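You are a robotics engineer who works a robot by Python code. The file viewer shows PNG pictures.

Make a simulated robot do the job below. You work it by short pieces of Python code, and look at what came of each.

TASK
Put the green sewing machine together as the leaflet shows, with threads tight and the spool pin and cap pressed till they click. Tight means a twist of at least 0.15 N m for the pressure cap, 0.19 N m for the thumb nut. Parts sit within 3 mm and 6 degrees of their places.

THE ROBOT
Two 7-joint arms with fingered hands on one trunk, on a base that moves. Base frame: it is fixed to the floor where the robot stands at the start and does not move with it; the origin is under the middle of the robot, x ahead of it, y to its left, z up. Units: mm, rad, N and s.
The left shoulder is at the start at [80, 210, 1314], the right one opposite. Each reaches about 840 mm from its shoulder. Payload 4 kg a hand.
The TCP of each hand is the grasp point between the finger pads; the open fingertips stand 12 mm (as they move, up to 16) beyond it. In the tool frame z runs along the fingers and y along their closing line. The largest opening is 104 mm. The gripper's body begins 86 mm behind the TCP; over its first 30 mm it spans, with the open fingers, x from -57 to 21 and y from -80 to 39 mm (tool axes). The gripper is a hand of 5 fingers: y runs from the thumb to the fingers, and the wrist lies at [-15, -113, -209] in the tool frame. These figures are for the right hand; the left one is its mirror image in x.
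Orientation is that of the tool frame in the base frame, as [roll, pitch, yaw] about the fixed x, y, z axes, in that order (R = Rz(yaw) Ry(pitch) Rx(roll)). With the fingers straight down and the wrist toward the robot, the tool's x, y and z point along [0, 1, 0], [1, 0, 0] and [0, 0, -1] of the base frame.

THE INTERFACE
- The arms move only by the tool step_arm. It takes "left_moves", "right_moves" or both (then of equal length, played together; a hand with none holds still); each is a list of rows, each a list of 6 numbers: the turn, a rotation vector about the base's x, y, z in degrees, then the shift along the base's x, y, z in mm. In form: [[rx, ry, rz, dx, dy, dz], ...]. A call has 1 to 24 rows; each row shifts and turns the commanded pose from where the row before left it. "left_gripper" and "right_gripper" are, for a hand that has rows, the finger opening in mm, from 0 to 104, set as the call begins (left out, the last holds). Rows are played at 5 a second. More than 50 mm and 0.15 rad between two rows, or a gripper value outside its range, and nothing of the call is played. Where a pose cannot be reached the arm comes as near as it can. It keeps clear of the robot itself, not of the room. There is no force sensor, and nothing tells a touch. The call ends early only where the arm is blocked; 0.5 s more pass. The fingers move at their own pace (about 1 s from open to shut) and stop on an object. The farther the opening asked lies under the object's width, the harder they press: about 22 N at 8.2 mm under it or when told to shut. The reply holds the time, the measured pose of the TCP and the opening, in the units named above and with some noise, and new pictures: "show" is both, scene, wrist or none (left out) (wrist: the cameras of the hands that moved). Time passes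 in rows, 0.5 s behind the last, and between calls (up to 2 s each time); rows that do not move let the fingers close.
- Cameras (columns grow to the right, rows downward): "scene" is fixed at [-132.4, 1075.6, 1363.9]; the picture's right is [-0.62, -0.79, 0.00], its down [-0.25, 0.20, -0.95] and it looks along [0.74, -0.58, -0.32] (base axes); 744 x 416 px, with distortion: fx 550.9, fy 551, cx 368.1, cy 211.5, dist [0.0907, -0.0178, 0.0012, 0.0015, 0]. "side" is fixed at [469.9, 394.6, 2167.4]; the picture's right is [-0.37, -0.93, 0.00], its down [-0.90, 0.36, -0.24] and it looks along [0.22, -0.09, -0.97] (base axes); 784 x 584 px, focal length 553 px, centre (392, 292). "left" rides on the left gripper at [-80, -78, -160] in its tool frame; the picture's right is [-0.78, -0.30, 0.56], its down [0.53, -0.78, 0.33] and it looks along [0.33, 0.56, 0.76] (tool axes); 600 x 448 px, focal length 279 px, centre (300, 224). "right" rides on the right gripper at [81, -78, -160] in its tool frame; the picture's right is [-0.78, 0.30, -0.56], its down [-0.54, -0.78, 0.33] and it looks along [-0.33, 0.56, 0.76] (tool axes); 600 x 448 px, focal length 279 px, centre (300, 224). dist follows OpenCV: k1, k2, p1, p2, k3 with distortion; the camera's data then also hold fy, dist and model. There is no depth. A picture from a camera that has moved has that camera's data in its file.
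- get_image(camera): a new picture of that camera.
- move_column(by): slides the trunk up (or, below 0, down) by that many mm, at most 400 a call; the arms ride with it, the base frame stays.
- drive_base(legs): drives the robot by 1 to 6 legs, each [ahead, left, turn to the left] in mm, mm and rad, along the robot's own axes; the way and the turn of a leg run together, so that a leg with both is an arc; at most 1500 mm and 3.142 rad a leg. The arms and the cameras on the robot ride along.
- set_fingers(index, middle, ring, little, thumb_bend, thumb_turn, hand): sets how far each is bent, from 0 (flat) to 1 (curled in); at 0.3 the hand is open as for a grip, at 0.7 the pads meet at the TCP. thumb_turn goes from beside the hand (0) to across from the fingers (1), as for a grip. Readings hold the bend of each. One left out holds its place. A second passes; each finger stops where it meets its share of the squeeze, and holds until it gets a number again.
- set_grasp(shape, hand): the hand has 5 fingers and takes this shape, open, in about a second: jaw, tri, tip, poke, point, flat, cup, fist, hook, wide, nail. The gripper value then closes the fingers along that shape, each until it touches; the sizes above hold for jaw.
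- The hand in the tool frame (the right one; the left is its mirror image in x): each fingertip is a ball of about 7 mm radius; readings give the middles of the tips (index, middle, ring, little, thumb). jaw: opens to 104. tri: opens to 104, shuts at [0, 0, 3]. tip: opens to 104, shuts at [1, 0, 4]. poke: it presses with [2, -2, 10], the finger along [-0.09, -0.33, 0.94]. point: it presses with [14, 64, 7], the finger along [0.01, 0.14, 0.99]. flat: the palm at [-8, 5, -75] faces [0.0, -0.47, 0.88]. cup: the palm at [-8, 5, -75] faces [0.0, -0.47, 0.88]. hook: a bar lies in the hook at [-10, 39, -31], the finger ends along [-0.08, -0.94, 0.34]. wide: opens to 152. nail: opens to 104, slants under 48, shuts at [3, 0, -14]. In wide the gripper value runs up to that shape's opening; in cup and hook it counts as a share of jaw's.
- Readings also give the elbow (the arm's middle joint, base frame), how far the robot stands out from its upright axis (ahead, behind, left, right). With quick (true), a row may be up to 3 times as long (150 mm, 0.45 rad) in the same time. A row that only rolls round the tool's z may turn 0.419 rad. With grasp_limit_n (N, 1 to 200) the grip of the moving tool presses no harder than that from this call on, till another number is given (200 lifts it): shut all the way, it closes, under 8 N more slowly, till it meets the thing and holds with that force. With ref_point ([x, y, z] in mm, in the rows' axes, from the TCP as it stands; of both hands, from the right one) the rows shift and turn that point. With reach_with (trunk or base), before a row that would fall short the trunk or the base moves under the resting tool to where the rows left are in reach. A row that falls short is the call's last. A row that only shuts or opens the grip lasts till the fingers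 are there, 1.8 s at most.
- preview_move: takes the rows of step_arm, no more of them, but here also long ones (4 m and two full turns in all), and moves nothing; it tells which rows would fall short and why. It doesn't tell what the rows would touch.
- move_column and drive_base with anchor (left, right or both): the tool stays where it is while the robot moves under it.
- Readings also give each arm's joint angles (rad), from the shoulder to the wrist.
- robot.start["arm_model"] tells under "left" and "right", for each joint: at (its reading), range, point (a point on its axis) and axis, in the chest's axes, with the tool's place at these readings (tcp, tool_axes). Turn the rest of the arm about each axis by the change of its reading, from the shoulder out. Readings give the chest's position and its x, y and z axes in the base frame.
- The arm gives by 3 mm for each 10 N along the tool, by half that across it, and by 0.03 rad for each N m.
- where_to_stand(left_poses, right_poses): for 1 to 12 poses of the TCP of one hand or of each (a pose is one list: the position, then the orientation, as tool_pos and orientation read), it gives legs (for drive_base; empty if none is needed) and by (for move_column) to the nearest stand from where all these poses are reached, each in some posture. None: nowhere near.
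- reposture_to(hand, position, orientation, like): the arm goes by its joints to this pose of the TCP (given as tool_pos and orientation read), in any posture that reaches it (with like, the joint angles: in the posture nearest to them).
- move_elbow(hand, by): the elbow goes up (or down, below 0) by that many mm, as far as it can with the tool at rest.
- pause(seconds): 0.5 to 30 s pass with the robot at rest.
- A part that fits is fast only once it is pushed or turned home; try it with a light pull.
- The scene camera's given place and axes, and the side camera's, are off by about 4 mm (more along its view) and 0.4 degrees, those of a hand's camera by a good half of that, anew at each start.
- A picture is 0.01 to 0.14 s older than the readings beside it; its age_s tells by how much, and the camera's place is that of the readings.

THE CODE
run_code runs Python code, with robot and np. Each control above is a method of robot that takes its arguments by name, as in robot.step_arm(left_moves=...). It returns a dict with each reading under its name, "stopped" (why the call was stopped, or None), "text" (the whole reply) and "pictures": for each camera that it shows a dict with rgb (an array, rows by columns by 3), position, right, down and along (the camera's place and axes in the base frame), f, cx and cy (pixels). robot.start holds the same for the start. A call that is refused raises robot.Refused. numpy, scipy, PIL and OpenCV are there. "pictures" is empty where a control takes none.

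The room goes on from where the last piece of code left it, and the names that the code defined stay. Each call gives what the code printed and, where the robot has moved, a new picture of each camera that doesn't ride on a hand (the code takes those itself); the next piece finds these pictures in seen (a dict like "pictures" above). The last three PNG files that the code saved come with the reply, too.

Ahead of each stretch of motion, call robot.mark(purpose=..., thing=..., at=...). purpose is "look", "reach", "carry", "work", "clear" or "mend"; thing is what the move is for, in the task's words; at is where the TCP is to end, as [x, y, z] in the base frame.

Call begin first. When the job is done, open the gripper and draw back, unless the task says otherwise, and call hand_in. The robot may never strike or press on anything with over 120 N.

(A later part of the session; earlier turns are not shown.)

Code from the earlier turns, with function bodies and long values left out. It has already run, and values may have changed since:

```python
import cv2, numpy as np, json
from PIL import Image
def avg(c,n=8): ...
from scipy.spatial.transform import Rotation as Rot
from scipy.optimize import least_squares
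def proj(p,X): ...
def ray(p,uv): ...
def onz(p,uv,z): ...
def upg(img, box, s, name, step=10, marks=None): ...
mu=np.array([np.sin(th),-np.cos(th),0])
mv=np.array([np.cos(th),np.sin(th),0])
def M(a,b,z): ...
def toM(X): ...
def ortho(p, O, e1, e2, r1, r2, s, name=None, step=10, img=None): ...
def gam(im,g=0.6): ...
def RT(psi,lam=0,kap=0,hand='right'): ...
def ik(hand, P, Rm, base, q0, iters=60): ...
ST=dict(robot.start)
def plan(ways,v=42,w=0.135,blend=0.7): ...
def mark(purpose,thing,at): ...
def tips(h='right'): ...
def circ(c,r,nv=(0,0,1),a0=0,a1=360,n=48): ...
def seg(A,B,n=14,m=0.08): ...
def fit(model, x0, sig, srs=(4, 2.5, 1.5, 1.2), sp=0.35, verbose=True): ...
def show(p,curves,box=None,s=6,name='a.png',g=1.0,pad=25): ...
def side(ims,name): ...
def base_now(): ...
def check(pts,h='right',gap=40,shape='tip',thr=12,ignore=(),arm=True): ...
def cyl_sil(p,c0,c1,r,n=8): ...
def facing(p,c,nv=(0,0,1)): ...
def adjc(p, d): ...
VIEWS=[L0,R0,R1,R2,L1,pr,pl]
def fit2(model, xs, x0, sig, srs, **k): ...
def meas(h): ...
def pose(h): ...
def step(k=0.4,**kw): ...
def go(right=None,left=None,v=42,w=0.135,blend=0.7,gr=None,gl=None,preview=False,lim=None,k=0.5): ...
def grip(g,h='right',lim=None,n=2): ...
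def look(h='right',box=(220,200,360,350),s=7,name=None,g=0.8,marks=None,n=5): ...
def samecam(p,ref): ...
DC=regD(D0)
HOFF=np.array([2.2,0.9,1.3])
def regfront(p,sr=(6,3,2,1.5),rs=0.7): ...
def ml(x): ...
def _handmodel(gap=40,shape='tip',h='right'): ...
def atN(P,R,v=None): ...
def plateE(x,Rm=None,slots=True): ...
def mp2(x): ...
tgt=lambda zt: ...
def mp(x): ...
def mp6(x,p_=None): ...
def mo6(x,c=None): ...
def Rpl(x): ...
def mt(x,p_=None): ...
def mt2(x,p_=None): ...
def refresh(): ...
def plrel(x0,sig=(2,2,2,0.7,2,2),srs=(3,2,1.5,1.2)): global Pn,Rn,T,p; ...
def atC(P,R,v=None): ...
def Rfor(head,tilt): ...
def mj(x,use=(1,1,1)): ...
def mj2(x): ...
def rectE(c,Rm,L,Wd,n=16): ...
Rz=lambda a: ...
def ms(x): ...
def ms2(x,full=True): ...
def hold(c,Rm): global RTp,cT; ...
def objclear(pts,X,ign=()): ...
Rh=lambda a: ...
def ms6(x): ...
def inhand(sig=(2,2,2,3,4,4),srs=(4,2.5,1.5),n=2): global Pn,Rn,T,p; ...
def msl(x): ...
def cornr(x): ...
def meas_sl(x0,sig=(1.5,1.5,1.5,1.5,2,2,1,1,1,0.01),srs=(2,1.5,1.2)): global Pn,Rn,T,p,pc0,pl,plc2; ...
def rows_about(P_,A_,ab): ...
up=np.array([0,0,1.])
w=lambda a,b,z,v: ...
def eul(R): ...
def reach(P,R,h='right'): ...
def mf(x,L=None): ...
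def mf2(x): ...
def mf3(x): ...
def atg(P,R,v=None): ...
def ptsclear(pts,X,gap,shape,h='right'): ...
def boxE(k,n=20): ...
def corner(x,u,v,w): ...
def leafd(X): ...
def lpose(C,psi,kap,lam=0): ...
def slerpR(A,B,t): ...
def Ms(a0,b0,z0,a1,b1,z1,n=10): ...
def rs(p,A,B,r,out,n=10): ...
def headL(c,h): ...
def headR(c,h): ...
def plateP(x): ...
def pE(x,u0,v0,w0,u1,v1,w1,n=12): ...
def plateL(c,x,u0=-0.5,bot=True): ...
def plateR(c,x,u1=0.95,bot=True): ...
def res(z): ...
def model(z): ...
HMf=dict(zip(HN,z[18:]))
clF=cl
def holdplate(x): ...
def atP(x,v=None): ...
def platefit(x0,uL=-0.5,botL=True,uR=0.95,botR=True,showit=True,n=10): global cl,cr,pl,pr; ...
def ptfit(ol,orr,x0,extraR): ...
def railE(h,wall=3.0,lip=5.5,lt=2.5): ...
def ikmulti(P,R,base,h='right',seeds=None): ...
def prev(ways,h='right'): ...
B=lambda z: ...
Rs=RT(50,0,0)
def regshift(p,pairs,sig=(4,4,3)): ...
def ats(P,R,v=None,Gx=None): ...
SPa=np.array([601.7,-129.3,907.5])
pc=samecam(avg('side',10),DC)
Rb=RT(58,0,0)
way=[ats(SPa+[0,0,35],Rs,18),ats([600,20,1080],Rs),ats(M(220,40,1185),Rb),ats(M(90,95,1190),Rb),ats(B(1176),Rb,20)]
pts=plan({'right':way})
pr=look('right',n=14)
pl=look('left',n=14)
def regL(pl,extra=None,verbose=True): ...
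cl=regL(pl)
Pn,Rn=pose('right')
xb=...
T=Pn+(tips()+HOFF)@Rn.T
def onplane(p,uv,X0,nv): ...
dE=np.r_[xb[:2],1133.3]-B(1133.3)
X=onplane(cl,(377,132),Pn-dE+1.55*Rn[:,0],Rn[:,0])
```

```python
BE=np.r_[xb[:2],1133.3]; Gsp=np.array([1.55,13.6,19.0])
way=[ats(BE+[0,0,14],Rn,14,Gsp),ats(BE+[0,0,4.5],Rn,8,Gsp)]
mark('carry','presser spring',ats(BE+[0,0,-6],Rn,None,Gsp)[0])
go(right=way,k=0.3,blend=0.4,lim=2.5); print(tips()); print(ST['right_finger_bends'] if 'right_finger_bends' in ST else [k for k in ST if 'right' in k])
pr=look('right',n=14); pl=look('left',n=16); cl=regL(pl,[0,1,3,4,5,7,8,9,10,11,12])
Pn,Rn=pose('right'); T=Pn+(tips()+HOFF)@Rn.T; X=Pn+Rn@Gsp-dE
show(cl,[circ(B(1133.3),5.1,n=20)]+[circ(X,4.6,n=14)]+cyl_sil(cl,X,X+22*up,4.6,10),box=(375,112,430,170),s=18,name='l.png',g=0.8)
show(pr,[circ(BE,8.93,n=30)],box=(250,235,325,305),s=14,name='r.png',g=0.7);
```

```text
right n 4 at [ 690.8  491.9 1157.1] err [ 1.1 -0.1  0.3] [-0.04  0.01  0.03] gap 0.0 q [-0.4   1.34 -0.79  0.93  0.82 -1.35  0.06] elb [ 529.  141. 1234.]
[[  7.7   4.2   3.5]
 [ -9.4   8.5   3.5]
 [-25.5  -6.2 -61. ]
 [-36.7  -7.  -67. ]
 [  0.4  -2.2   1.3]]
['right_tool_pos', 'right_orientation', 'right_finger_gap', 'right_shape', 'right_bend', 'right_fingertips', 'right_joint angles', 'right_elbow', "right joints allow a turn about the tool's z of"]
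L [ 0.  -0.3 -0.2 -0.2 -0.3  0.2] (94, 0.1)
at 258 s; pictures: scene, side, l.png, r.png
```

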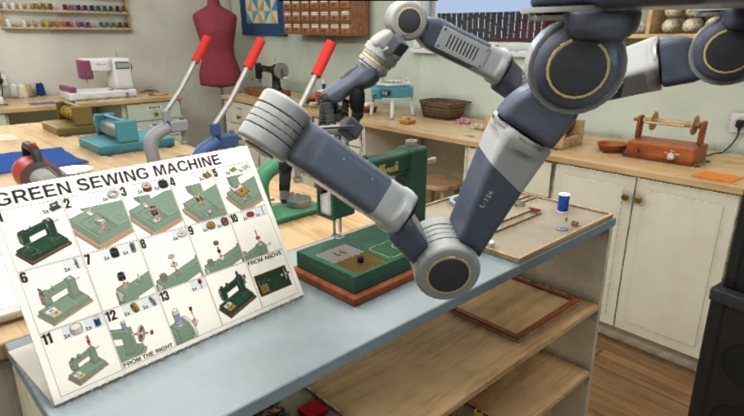

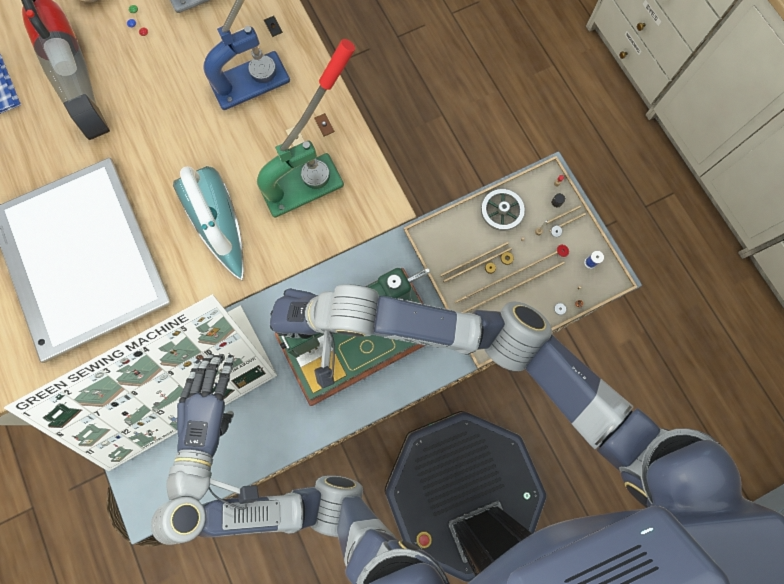

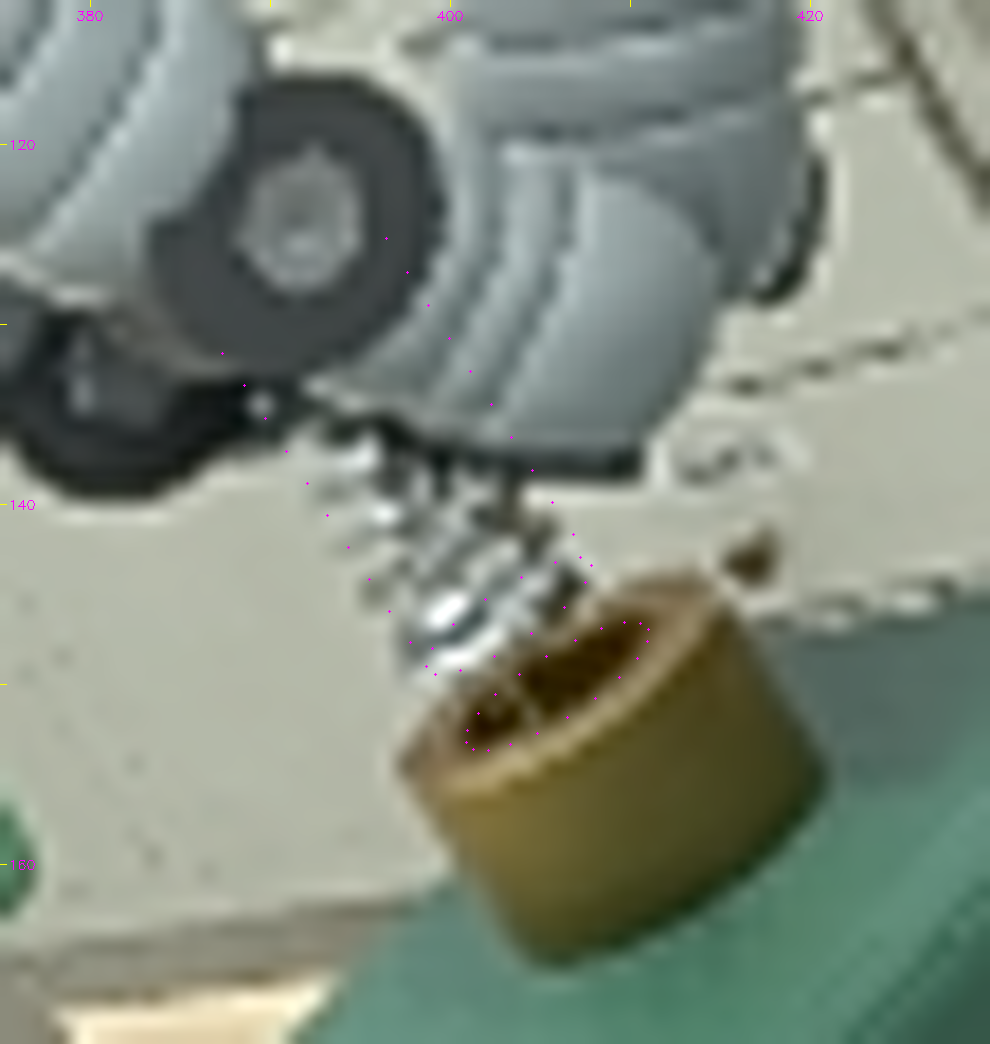

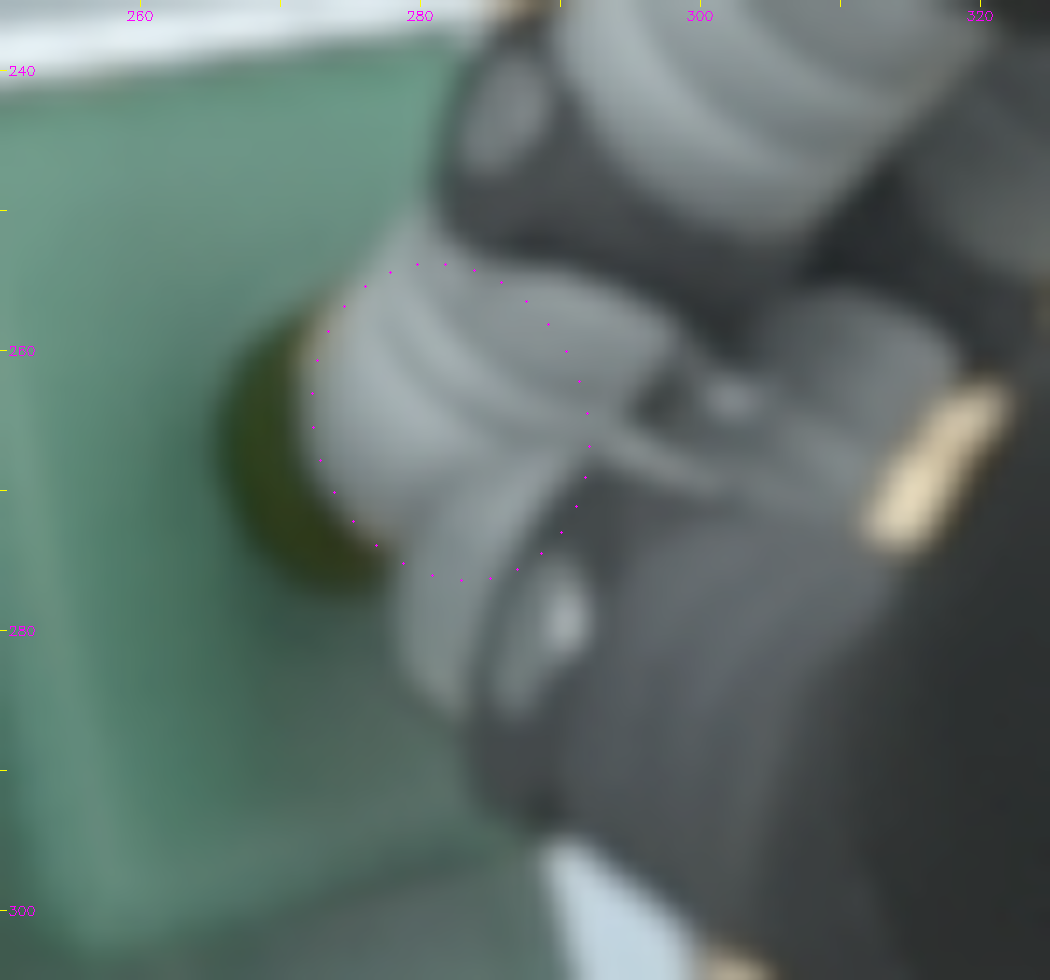

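```python
prA=[v for v in VIEWS if v.get('hand')=='right'][-2]
def hE(p,d,rr=3.5):
    g=type('o',(),HMf); r=rr; D=np.array(d)
    f=facing(p,B(1121.7),(0,0,1))
    o=[circ(B(1121.7)+D,g.br,(0,0,1),f-60,f+50,12),seg(M(24.8,88,1116)+D,M(24.8,120,1116)+D,12),rs(p,M(g.a1-r,84,g.z1-r)+D,M(g.a1-r,122,g.z1-r)+D,r,(1,0,1),10),seg(M(g.ao,80.8,1020)+D,M(g.ao,80.8,1100)+D,10)]
    return o
ims=[]
for p in (prA,pr):
    x=fit(lambda x:[(p,e) for e in hE(p,[x[0],x[1],0])[:2]],dE[:2],[1.5,1.5],srs=(2,1.5,1.2))
    ims.append(show(p,hE(p,[x[0],x[1],0]),box=(200,220,320,330),s=5,name=None,g=0.7)); print('tool',(Rn.T@np.r_[x,0]).round(2))
side(ims,'r.png')
```

```text
fit [-1.56  0.69] sd [0.13 0.09] n 24 med 0.2
tool [ 1.69 -0.24  0.  ]
fit [-1.42 -1.5 ] sd [0.19 0.1 ] n 19 med 0.21
tool [ 0.42 -2.02  0.  ]
at 258 s; pictures: r.png
```

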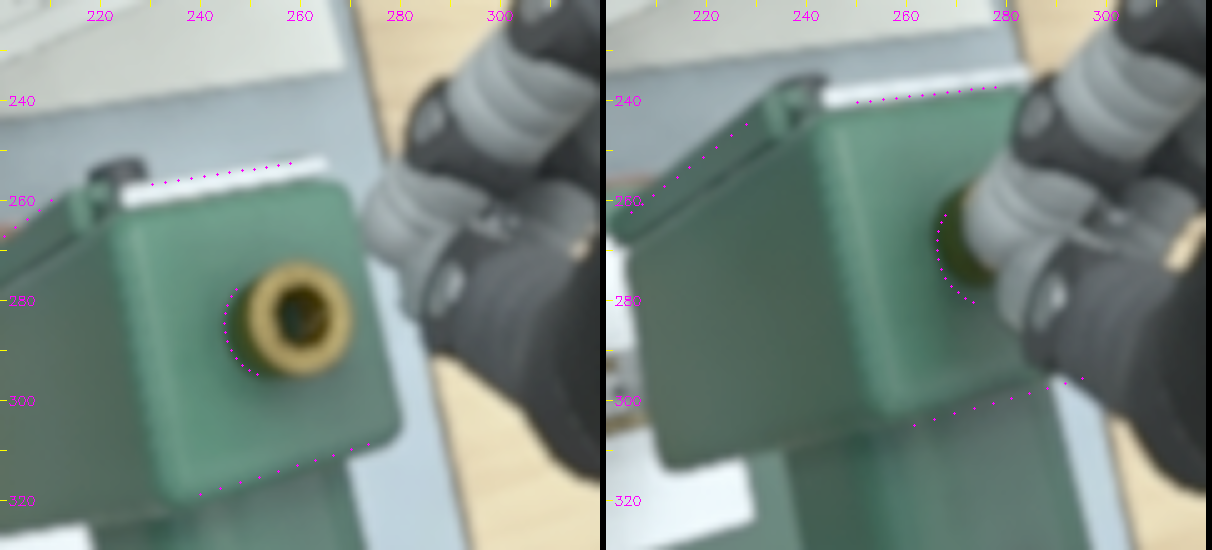

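```python
def plane_shift(p1,p2,O,e1,e2,r1,r2,mask=None,s=4):
    def im(p,d): return ortho(p,O+d[0]*e1+d[1]*e2,e1,e2,r1,r2,s,step=0,img=p['f32']).astype(float)
    A=im(p1,(0,0)); hp=lambda I:cv2.GaussianBlur(I,(0,0),2)-cv2.GaussianBlur(I,(0,0),10)
    A=hp(A); m=np.ones(A.shape[:2],bool) if mask is None else mask(A.shape)
    def f(d):
        Bm=hp(im(p2,d)); k=(A[m]*Bm[m]).sum()/(Bm[m]**2).sum(); return (A[m]-k*Bm[m]).ravel()
    o=least_squares(f,[0.1,0.1],diff_step=None,x_scale=1,method='lm',jac=lambda d:np.stack([(f(d+e)-f(d-e))/0.4 for e in np.eye(2)*0.2],1)); return o.x
O=B(1121.7)+dE
a=ortho(prA,O,mu,mv,(-36,32),(-32,28),8,step=0); b_=ortho(pr,O,mu,mv,(-36,32),(-32,28),8,step=0)
side([gam(a,0.7),gam(b_,0.7)],'r.png')
d=plane_shift(prA,pr,O,mu,mv,(-32,30),(-28,-7)); print(d,(Rn.T@(d[0]*mu+d[1]*mv)).round(2))
```

```text
[-0.324 -0.597] [ 0.67 -0.12  0.  ]
at 258 s; pictures: r.png
```

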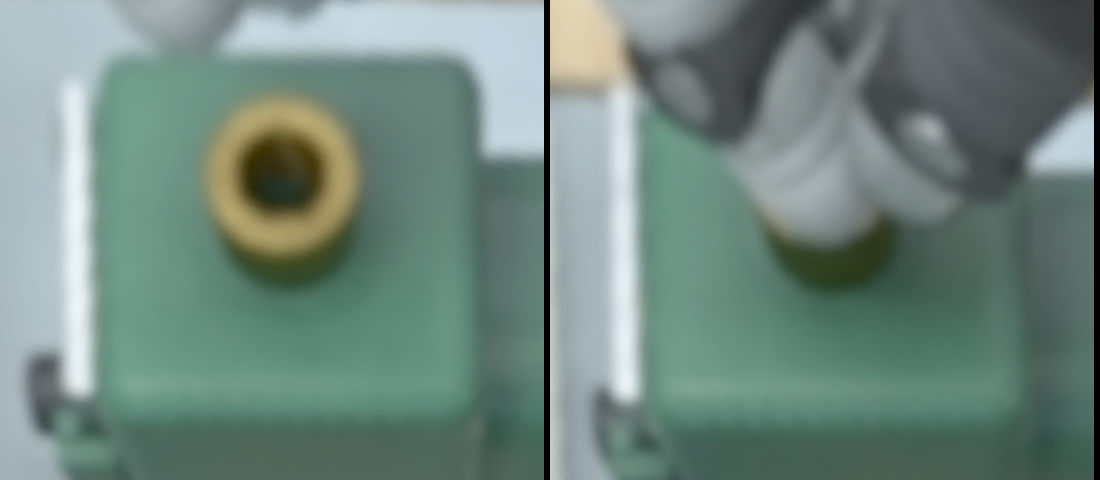

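```python
dx=0.9*Rn[:,0]-0.25*Rn[:,1]
r=step(k=0,right_moves=[[0,0,0,*map(float,dx+[0,0,-2])],[0,0,0,0,0,-2.8],[0,0,0,0,0,-2.8],[0,0,0,0,0,-2.6]]); print(step.dev.round(1),tips(),ST['right_bend'])
pr=look('right',n=10); pl=look('left',n=16); cl=regL(pl,[0,1,3,4,5,7,10,11,12])
Pn,Rn=pose('right'); X=Pn+Rn@Gsp-dE-dx
show(cl,[circ(B(1133.3),5.1,n=20)]+cyl_sil(cl,X,X+22*up,4.6,10),box=(375,112,430,170),s=18,name='l.png',g=0.8)
show(pr,[circ(BE,8.93,n=30)],box=(250,235,325,305),s=14,name='r.png',g=0.7);
```

```text
[-1.  -0.2  2.9] [[  7.7   4.2   3.5]
 [ -8.7   6.2   2.9]
 [-25.6  -5.9 -59.6]
 [-37.2  -6.7 -66.7]
 [  0.4  -2.2   1.3]] [0.71, 0.7, 0.98, 0.99, 0.71, 1.0]
L [ 0.2 -0.4 -0.2 -0.  -0.2 -0.8] (84, 0.07)
at 259 s; pictures: scene, side, l.png, r.png
```

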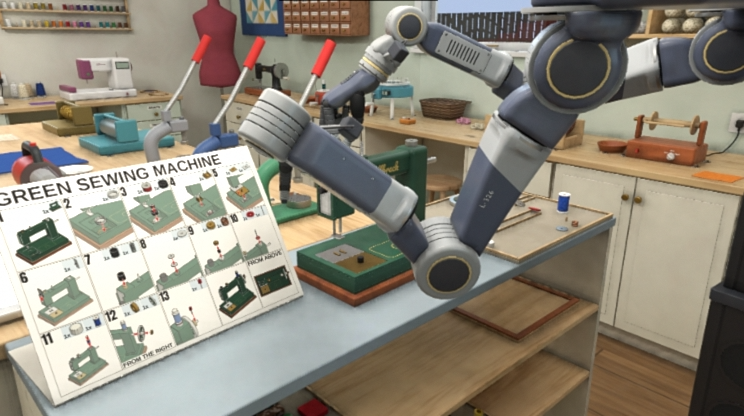

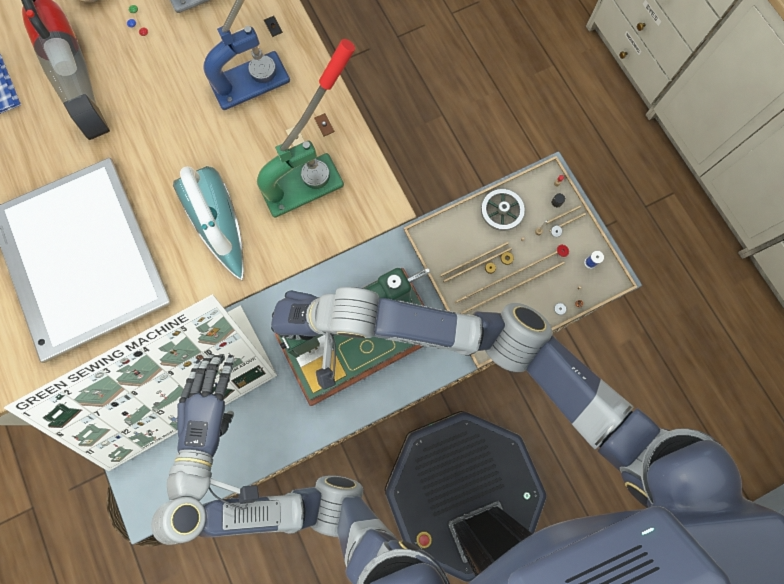

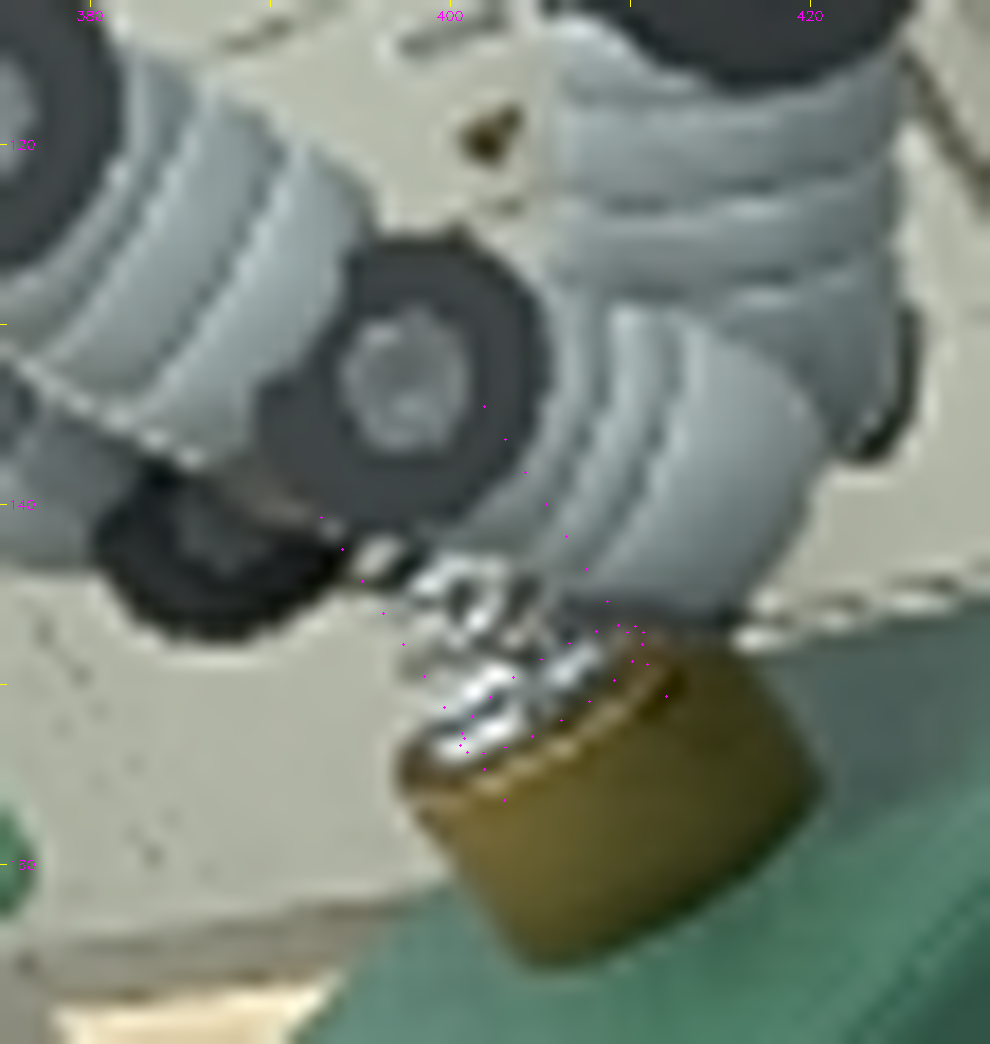

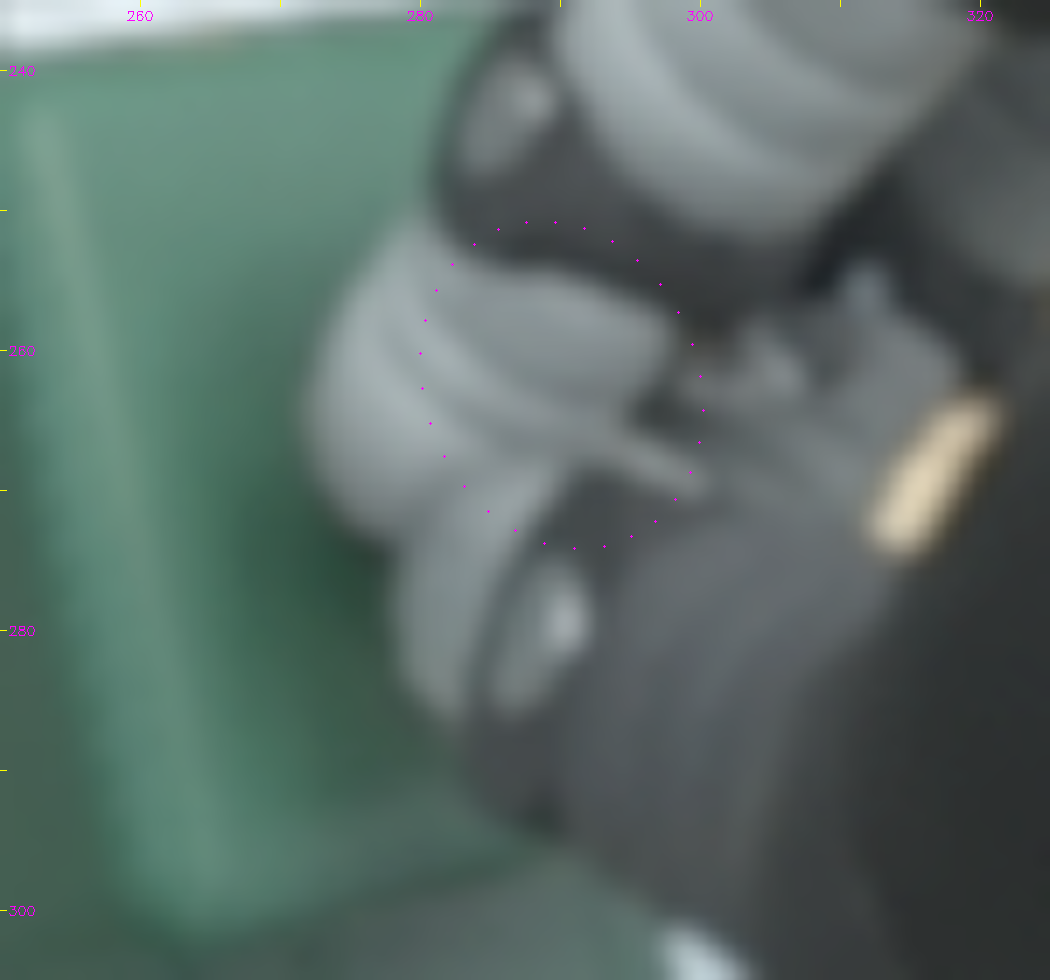

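```python
plp=[v for v in VIEWS if v.get('hand')=='left'][-2]
pl=look('left',n=30)
def rotview(p,X,s=22,w=16,h=20,g=1.0):
    d=X-p['position']; d[2]=0; d/=np.linalg.norm(d); e1=np.cross(d,up)
    return gam(ortho(p,X,e1,up,(-w,w),(-h*0.7,h*1.3),s,step=0),g)
a=rotview(samecam(plp,cl),B(1133.3),s=18); b_=rotview(samecam(pl,cl),B(1133.3),s=18); c_=rotview(clF,B(1133.3),s=18)
for im in(a,b_):
    for x in(-5.1,5.1): cv2.line(im,(int((16+x)*18),0),(int((16+x)*18),im.shape[0]),(255,0,255),1)
side([a,b_],'l.png')
pr=look('right',n=24); prp=[v for v in VIEWS if v.get('hand')=='right'][-3]
side([upg(gam(p['rgb'],0.6),(285,245,320,280),16,None) for p in(prp,pr)],'r.png')
print(toM(meas('right')[0]),toM(pose('right')[0]))
```

```text
[  64.082   93.632 1149.608] [  64.029   94.681 1146.704]
at 259 s; pictures: l.png, r.png
```

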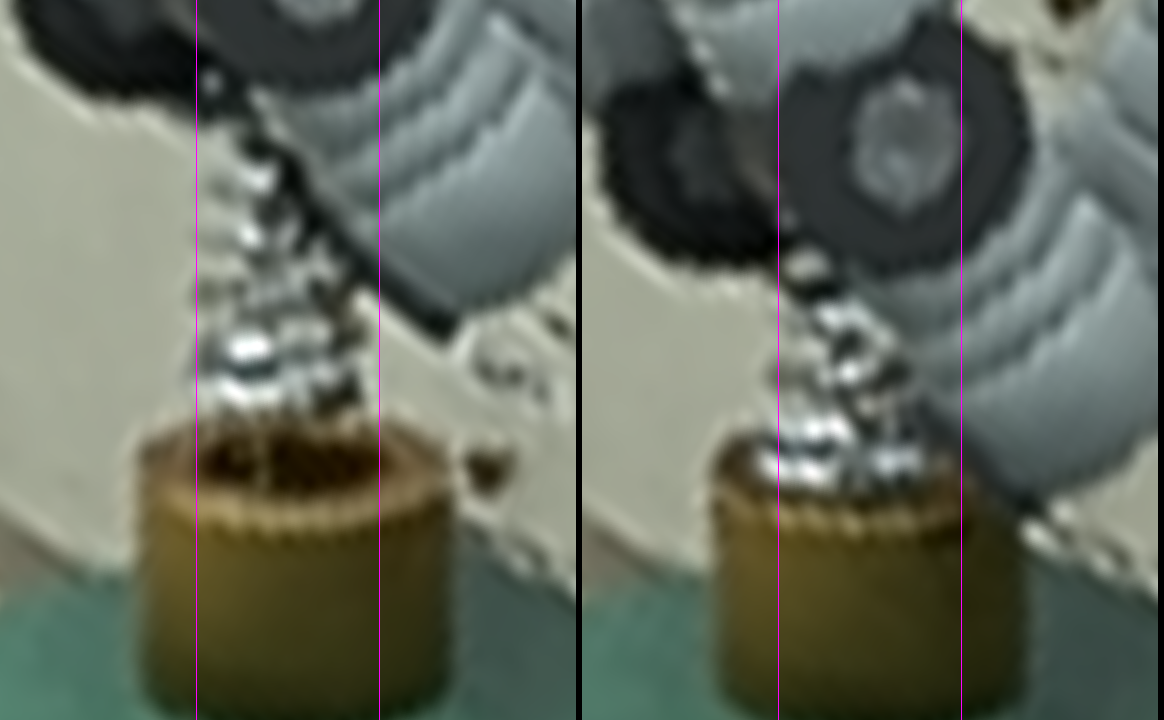

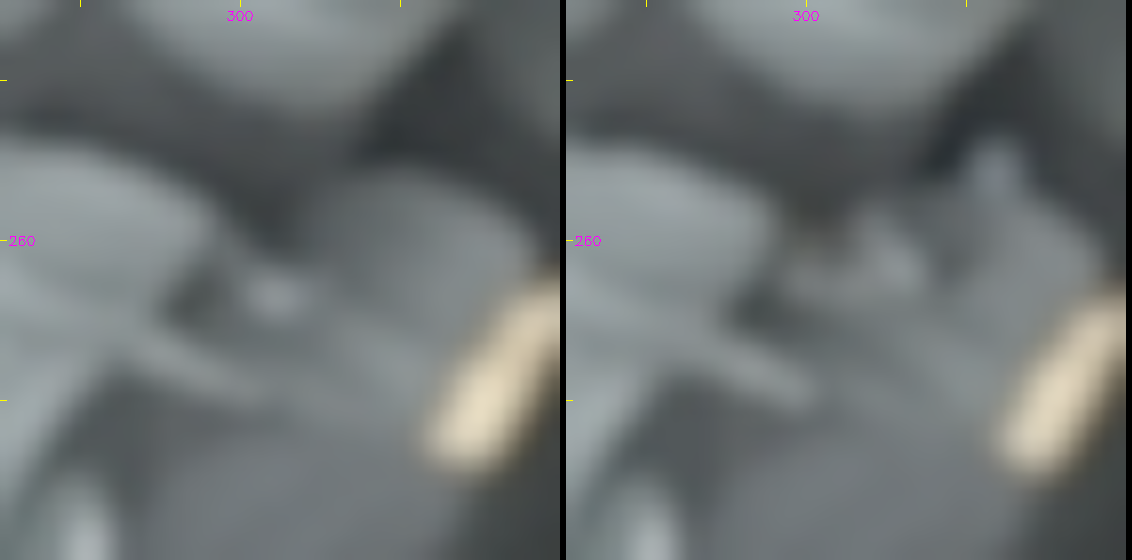

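```python
Pn,Rn=pose('right')
T=Pn+(tips()+HOFF)@Rn.T
ims=[]
for xx in (1.55,-0.5):
    ims.append(show(pr,[circ(Pn+Rn@[xx,14.5,-8],4.2,n=24)],box=(285,240,325,280),s=14,name=None,g=0.5))
side(ims,'r.png')
piv=Pn+Rn@[1.55,14,-2]
for kap in (10,20,30):
    R2=Rn@Rot.from_euler('x',kap,degrees=True).as_matrix(); P2=piv-R2@[1.55,14,-2]-[0,0,5]
    q,e,el=ik('right',P2,R2,base_now(),ST['right_joint angles'],200); print(kap,(Rn.T@(R2@[0,0,1])).round(2),round(e,4),q.round(2))
R2=Rn@Rot.from_euler('x',20,degrees=True).as_matrix(); prev([(piv-R2@[1.55,14,-2]-[0,0,5],R2)])
```

```text
10 [ 0.   -0.17  0.98] 0.0 [-0.51  1.44 -0.8   0.65  0.86 -1.42 -0.02]
20 [ 0.   -0.34  0.94] 0.0002 [-0.72  1.64 -0.82  0.11  0.89 -1.43 -0.2 ]
30 [ 0.   -0.5   0.87] 0.1016 [-0.76  1.68 -0.82  0.03  0.85 -1.52 -0.22]
every row is in reach
right
at 259 s; pictures: scene, side, r.png
```

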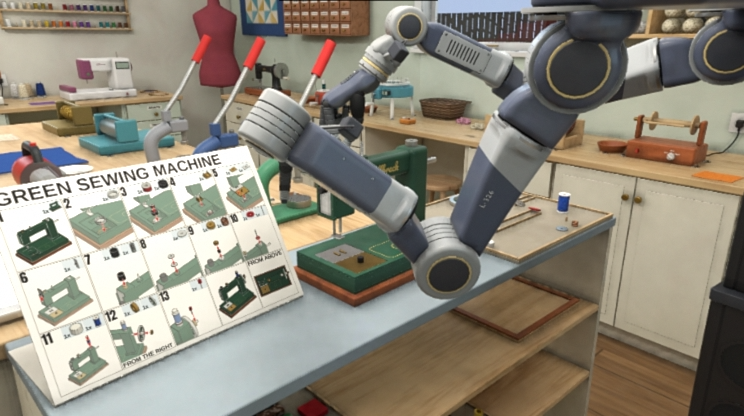

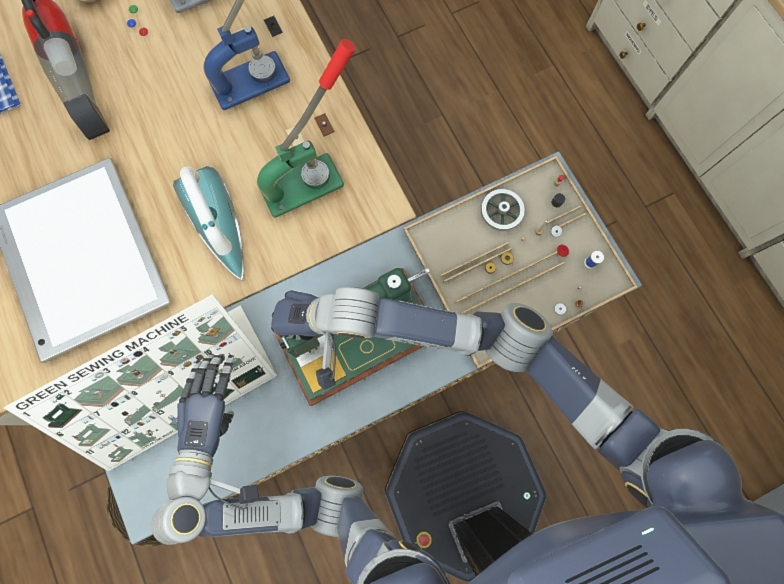

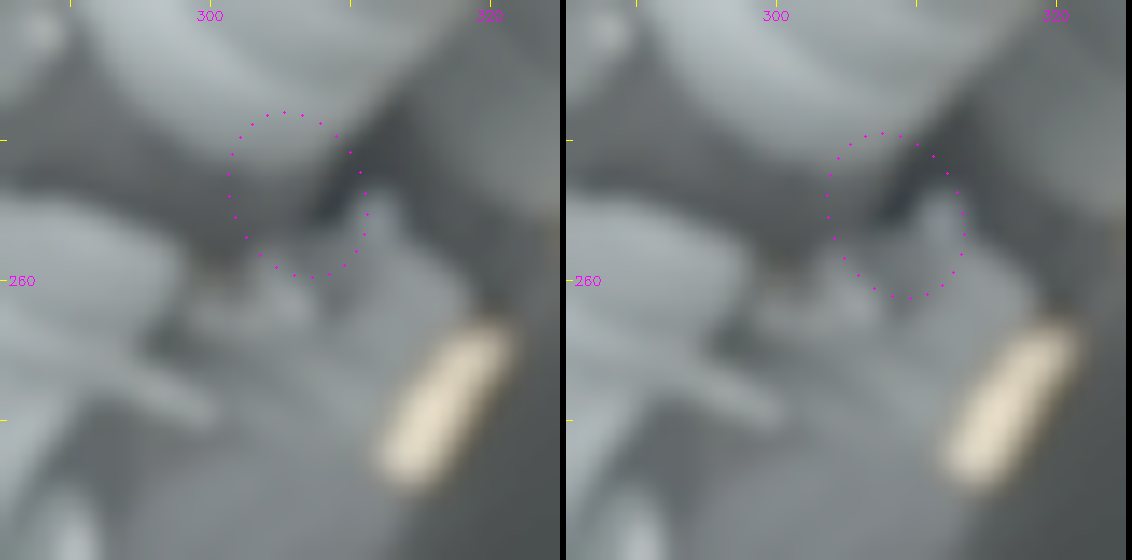

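```python
mark('mend','presser spring',Pn-1.7*Rn[:,1])
r=step(k=0,right_moves=[[0,0,0,0,0,2.6],[0,0,0,*map(float,-1.7*Rn[:,1]+[0,0,0.4])]]); print(step.dev.round(1),tips())
def sideview(X=None,n=20,ex=[0,1,3,4,5,7,10,11,12],s=20,w=16,h=20,lines=(-5.3,5.3),name='l.png',g=1.0):
    global pl,cl
    pl=look('left',n=n); cl=regL(pl,ex); X=B(1133.3) if X is None else X
    im=rotview(cl,X,s=s,w=w,h=h,g=g)
    for x in lines: cv2.line(im,(int((w+x)*s),0),(int((w+x)*s),im.shape[0]),(255,0,255),1)
    if name: Image.fromarray(im).save(name)
    return im
sideview();
```

```text
[ 0.8 -1.1  0.5] [[  7.7   4.2   3.5]
 [ -8.4   7.5   3.7]
 [-25.6  -5.9 -59.6]
 [-37.2  -6.7 -66.7]
 [  0.4  -2.2   1.3]]
L [ 0.1 -0.1 -0.3 -0.1 -0.6 -0. ] (83, 0.07)
at 259 s; pictures: scene, side, l.png
```

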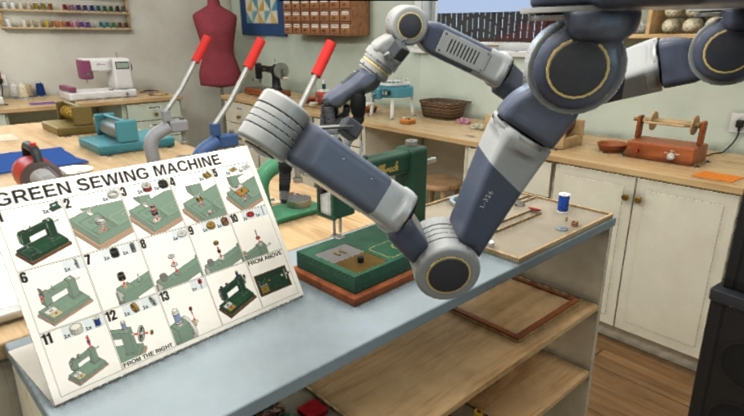

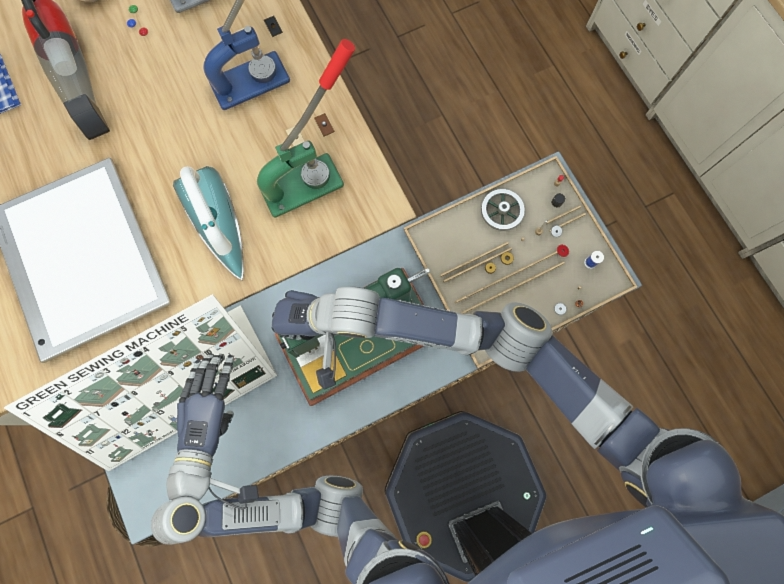

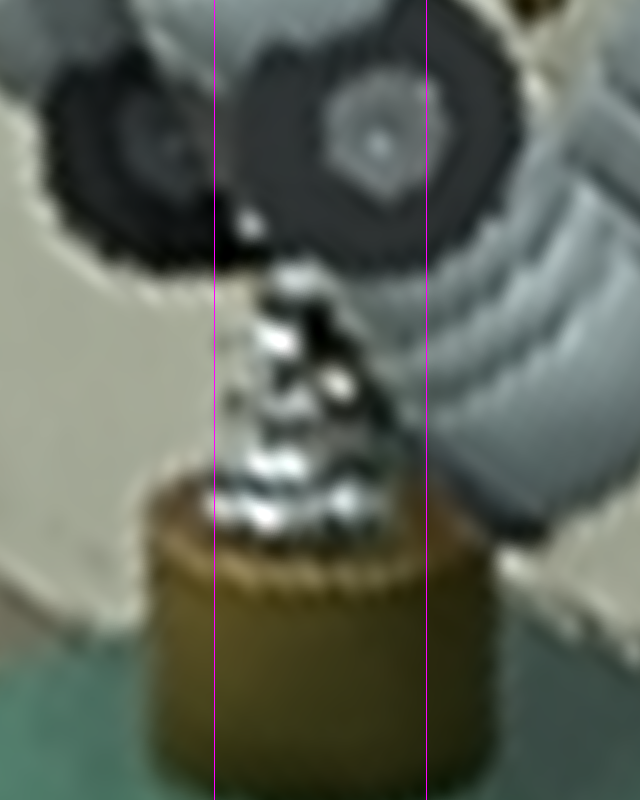

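```python
r=step(k=0,right_moves=[[0,0,0,0,0,1.8],[0,0,0,*map(float,-0.7*Rn[:,1])]]); print(step.dev.round(1),tips())
sideview(w=20,h=24,s=18);
```

```text
[0.3 0.1 0.1] [[  7.7   4.2   3.5]
 [ -8.4   7.5   3.7]
 [-25.6  -5.9 -59.6]
 [-37.2  -6.7 -66.7]
 [  0.4  -2.2   1.3]]
L [ 0.  -0.3 -0.2 -0.2 -0.6  0. ] (83, 0.09)
at 260 s; pictures: scene, side, l.png
```

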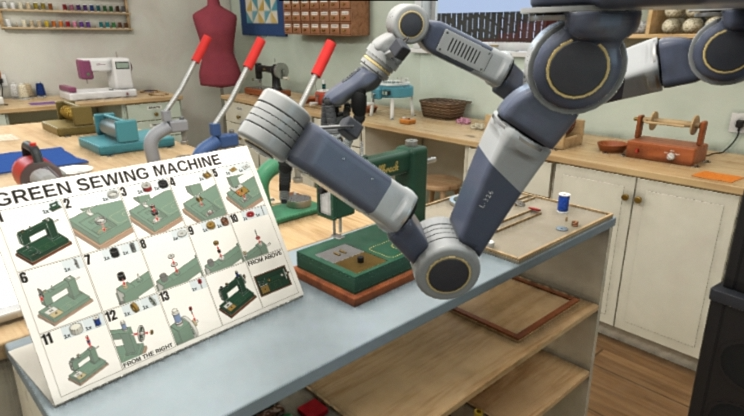

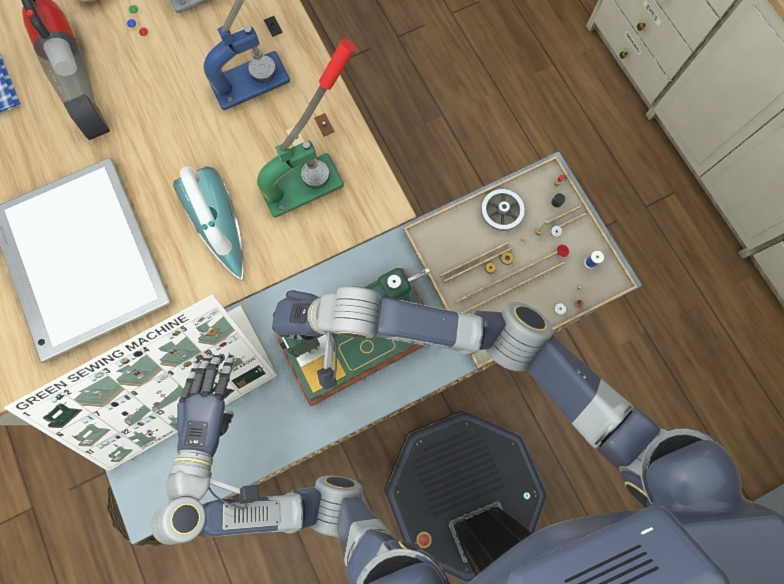

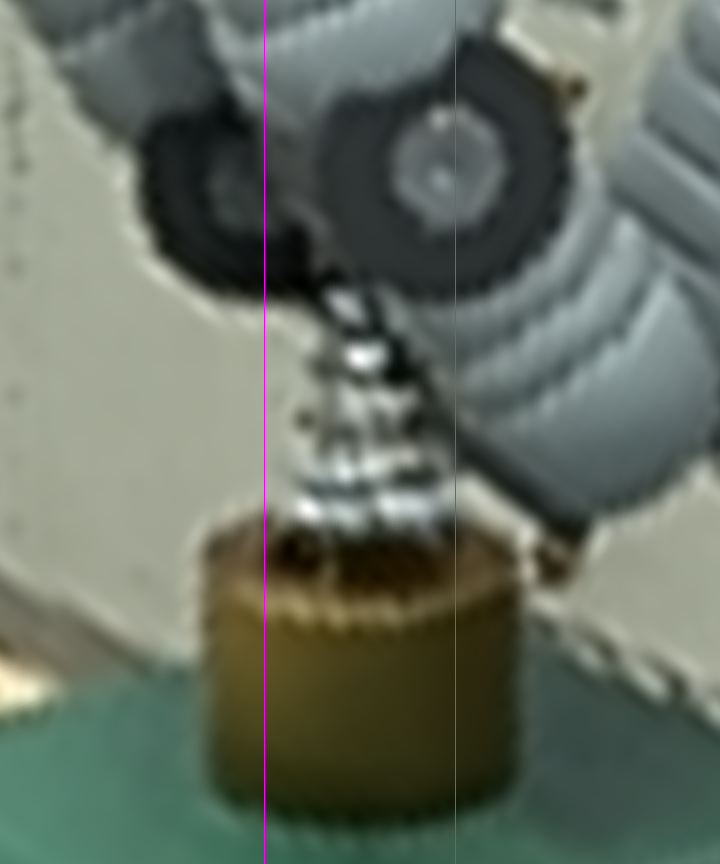

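```python
pr=look('right',n=16); Pn,Rn=pose('right')
d=plane_shift(prA,pr,O,mu,mv,(-32,30),(-28,-9)); dT=Rn.T@(d[0]*mu+d[1]*mv); print(d,dT.round(2))
print('bushing in tool',(Rn.T@(BE+d[0]*mu+d[1]*mv-Pn)).round(2))
T=Pn+(tips()+HOFF)@Rn.T
show(cl,[circ(t-dE-d[0]*mu-d[1]*mv,7.3,nv=t-cl['position'],n=24) for t in T[[0]]],box=(385,115,430,160),s=18,name='l.png',g=0.8);
show(pr,[circ(t,7.3,nv=t-pr['position'],n=24) for t in T[[0,1,4]]],box=(265,240,325,295),s=16,name='r.png',g=0.6);
```

```text
[-0.746 -0.22 ] [ 0.64  0.44 -0.  ]
bushing in tool [ 1.58 16.54 18.19]
at 260 s; pictures: l.png, r.png
```

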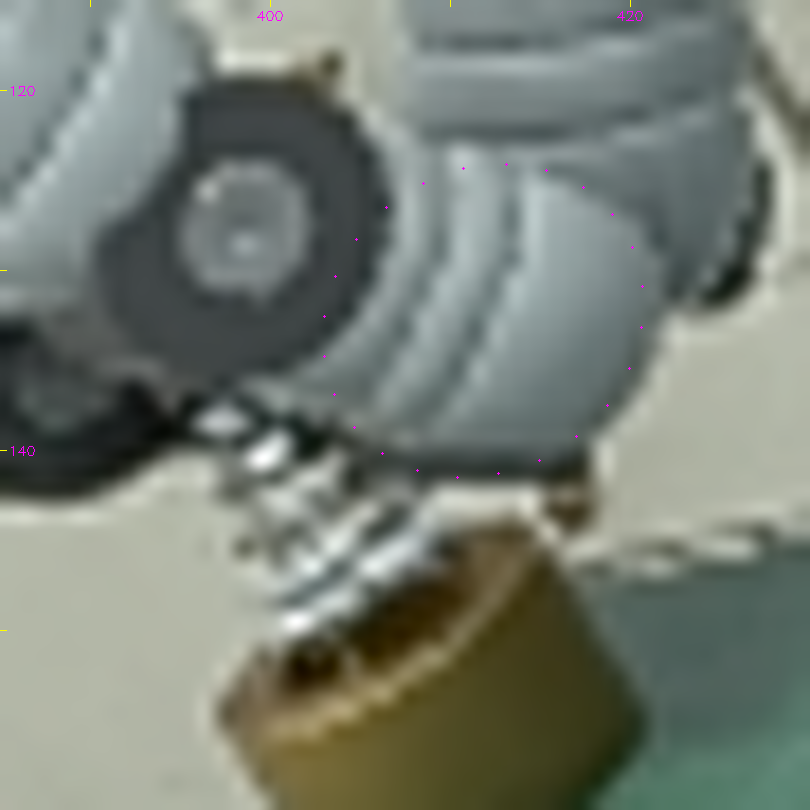

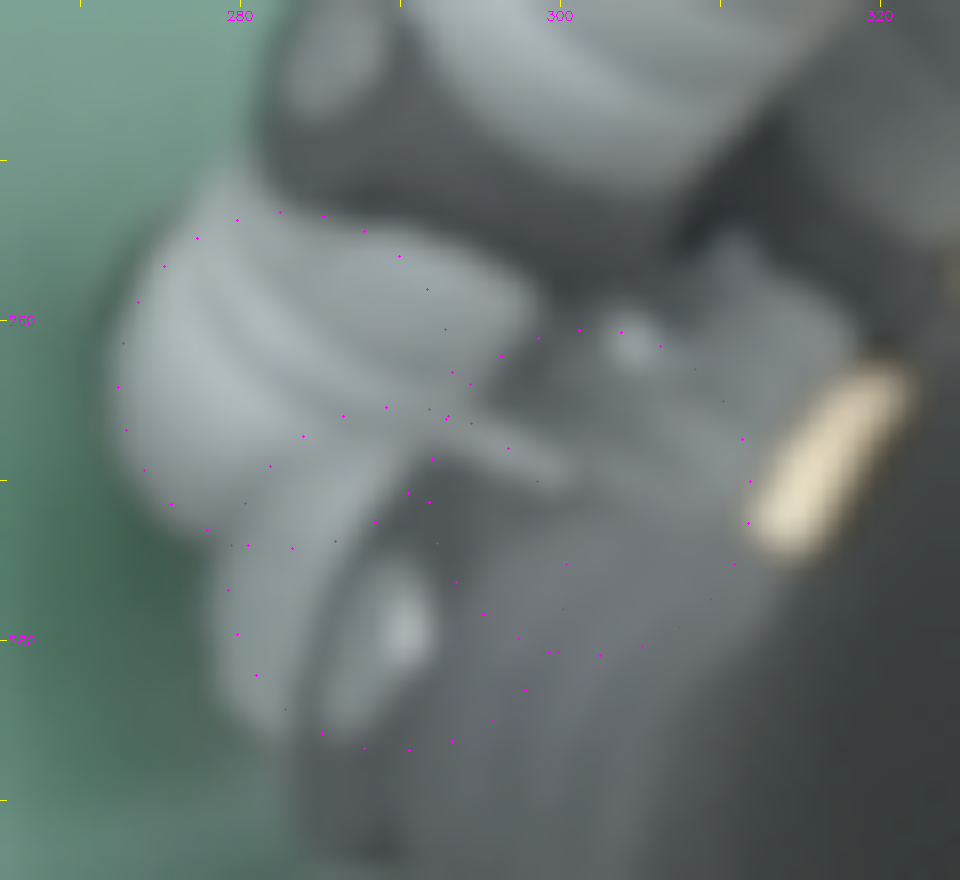

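```python
r=step(k=0,right_moves=[[0,0,0,*map(float,0.5*Rn[:,1]+[0,0,-1.0])],[0,0,0,0,0,-2.2],[0,0,0,0,0,-2.0]]); print(step.dev.round(1),tips())
sideview(w=20,h=24,s=18);
```

```text
[ 0.4 -0.1  0.8] [[  7.7   4.2   3.5]
 [ -8.4   7.5   3.7]
 [-25.6  -5.9 -59.6]
 [-37.2  -6.7 -66.7]
 [  0.4  -2.2   1.3]]
L [-0.  -0.5 -0.2 -0.4 -0.4  0.2] (84, 0.1)
at 261 s; pictures: scene, side, l.png
```

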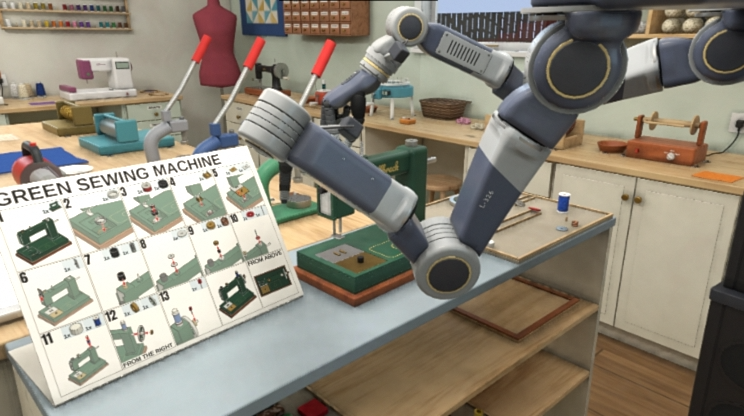

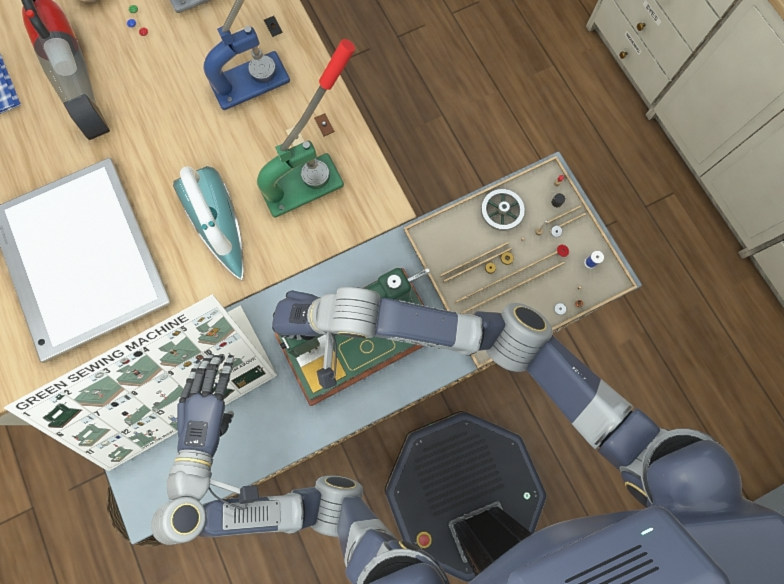

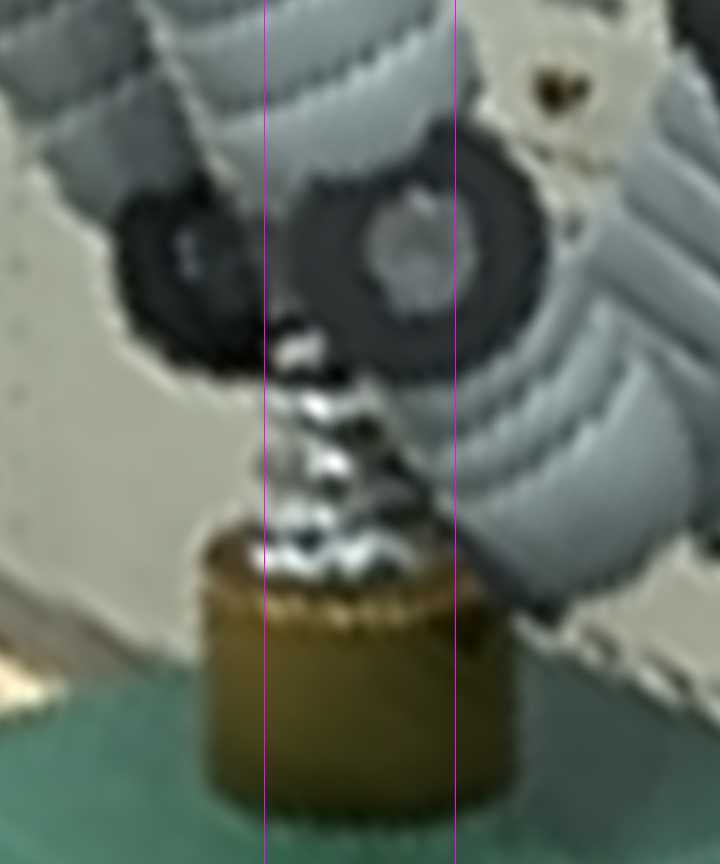

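```python
r=step(k=0,right_moves=[[0,0,0,*map(float,-1.1*Rn[:,1]+[0,0,0.3])],[0,0,0,*map(float,-1.1*Rn[:,1])]]); print(step.dev.round(1),tips())
sideview(w=20,h=24,s=18);
```

```text
[-0.9 -1.1 -0.2] [[  7.7   4.2   3.5]
 [ -8.4   7.5   3.7]
 [-25.6  -5.9 -59.6]
 [-37.2  -6.7 -66.7]
 [  0.4  -2.2   1.3]]
L [ 0.  -0.2 -0.2 -0.1 -0.8 -0.9] (80, 0.08)
at 262 s; pictures: scene, side, l.png
```

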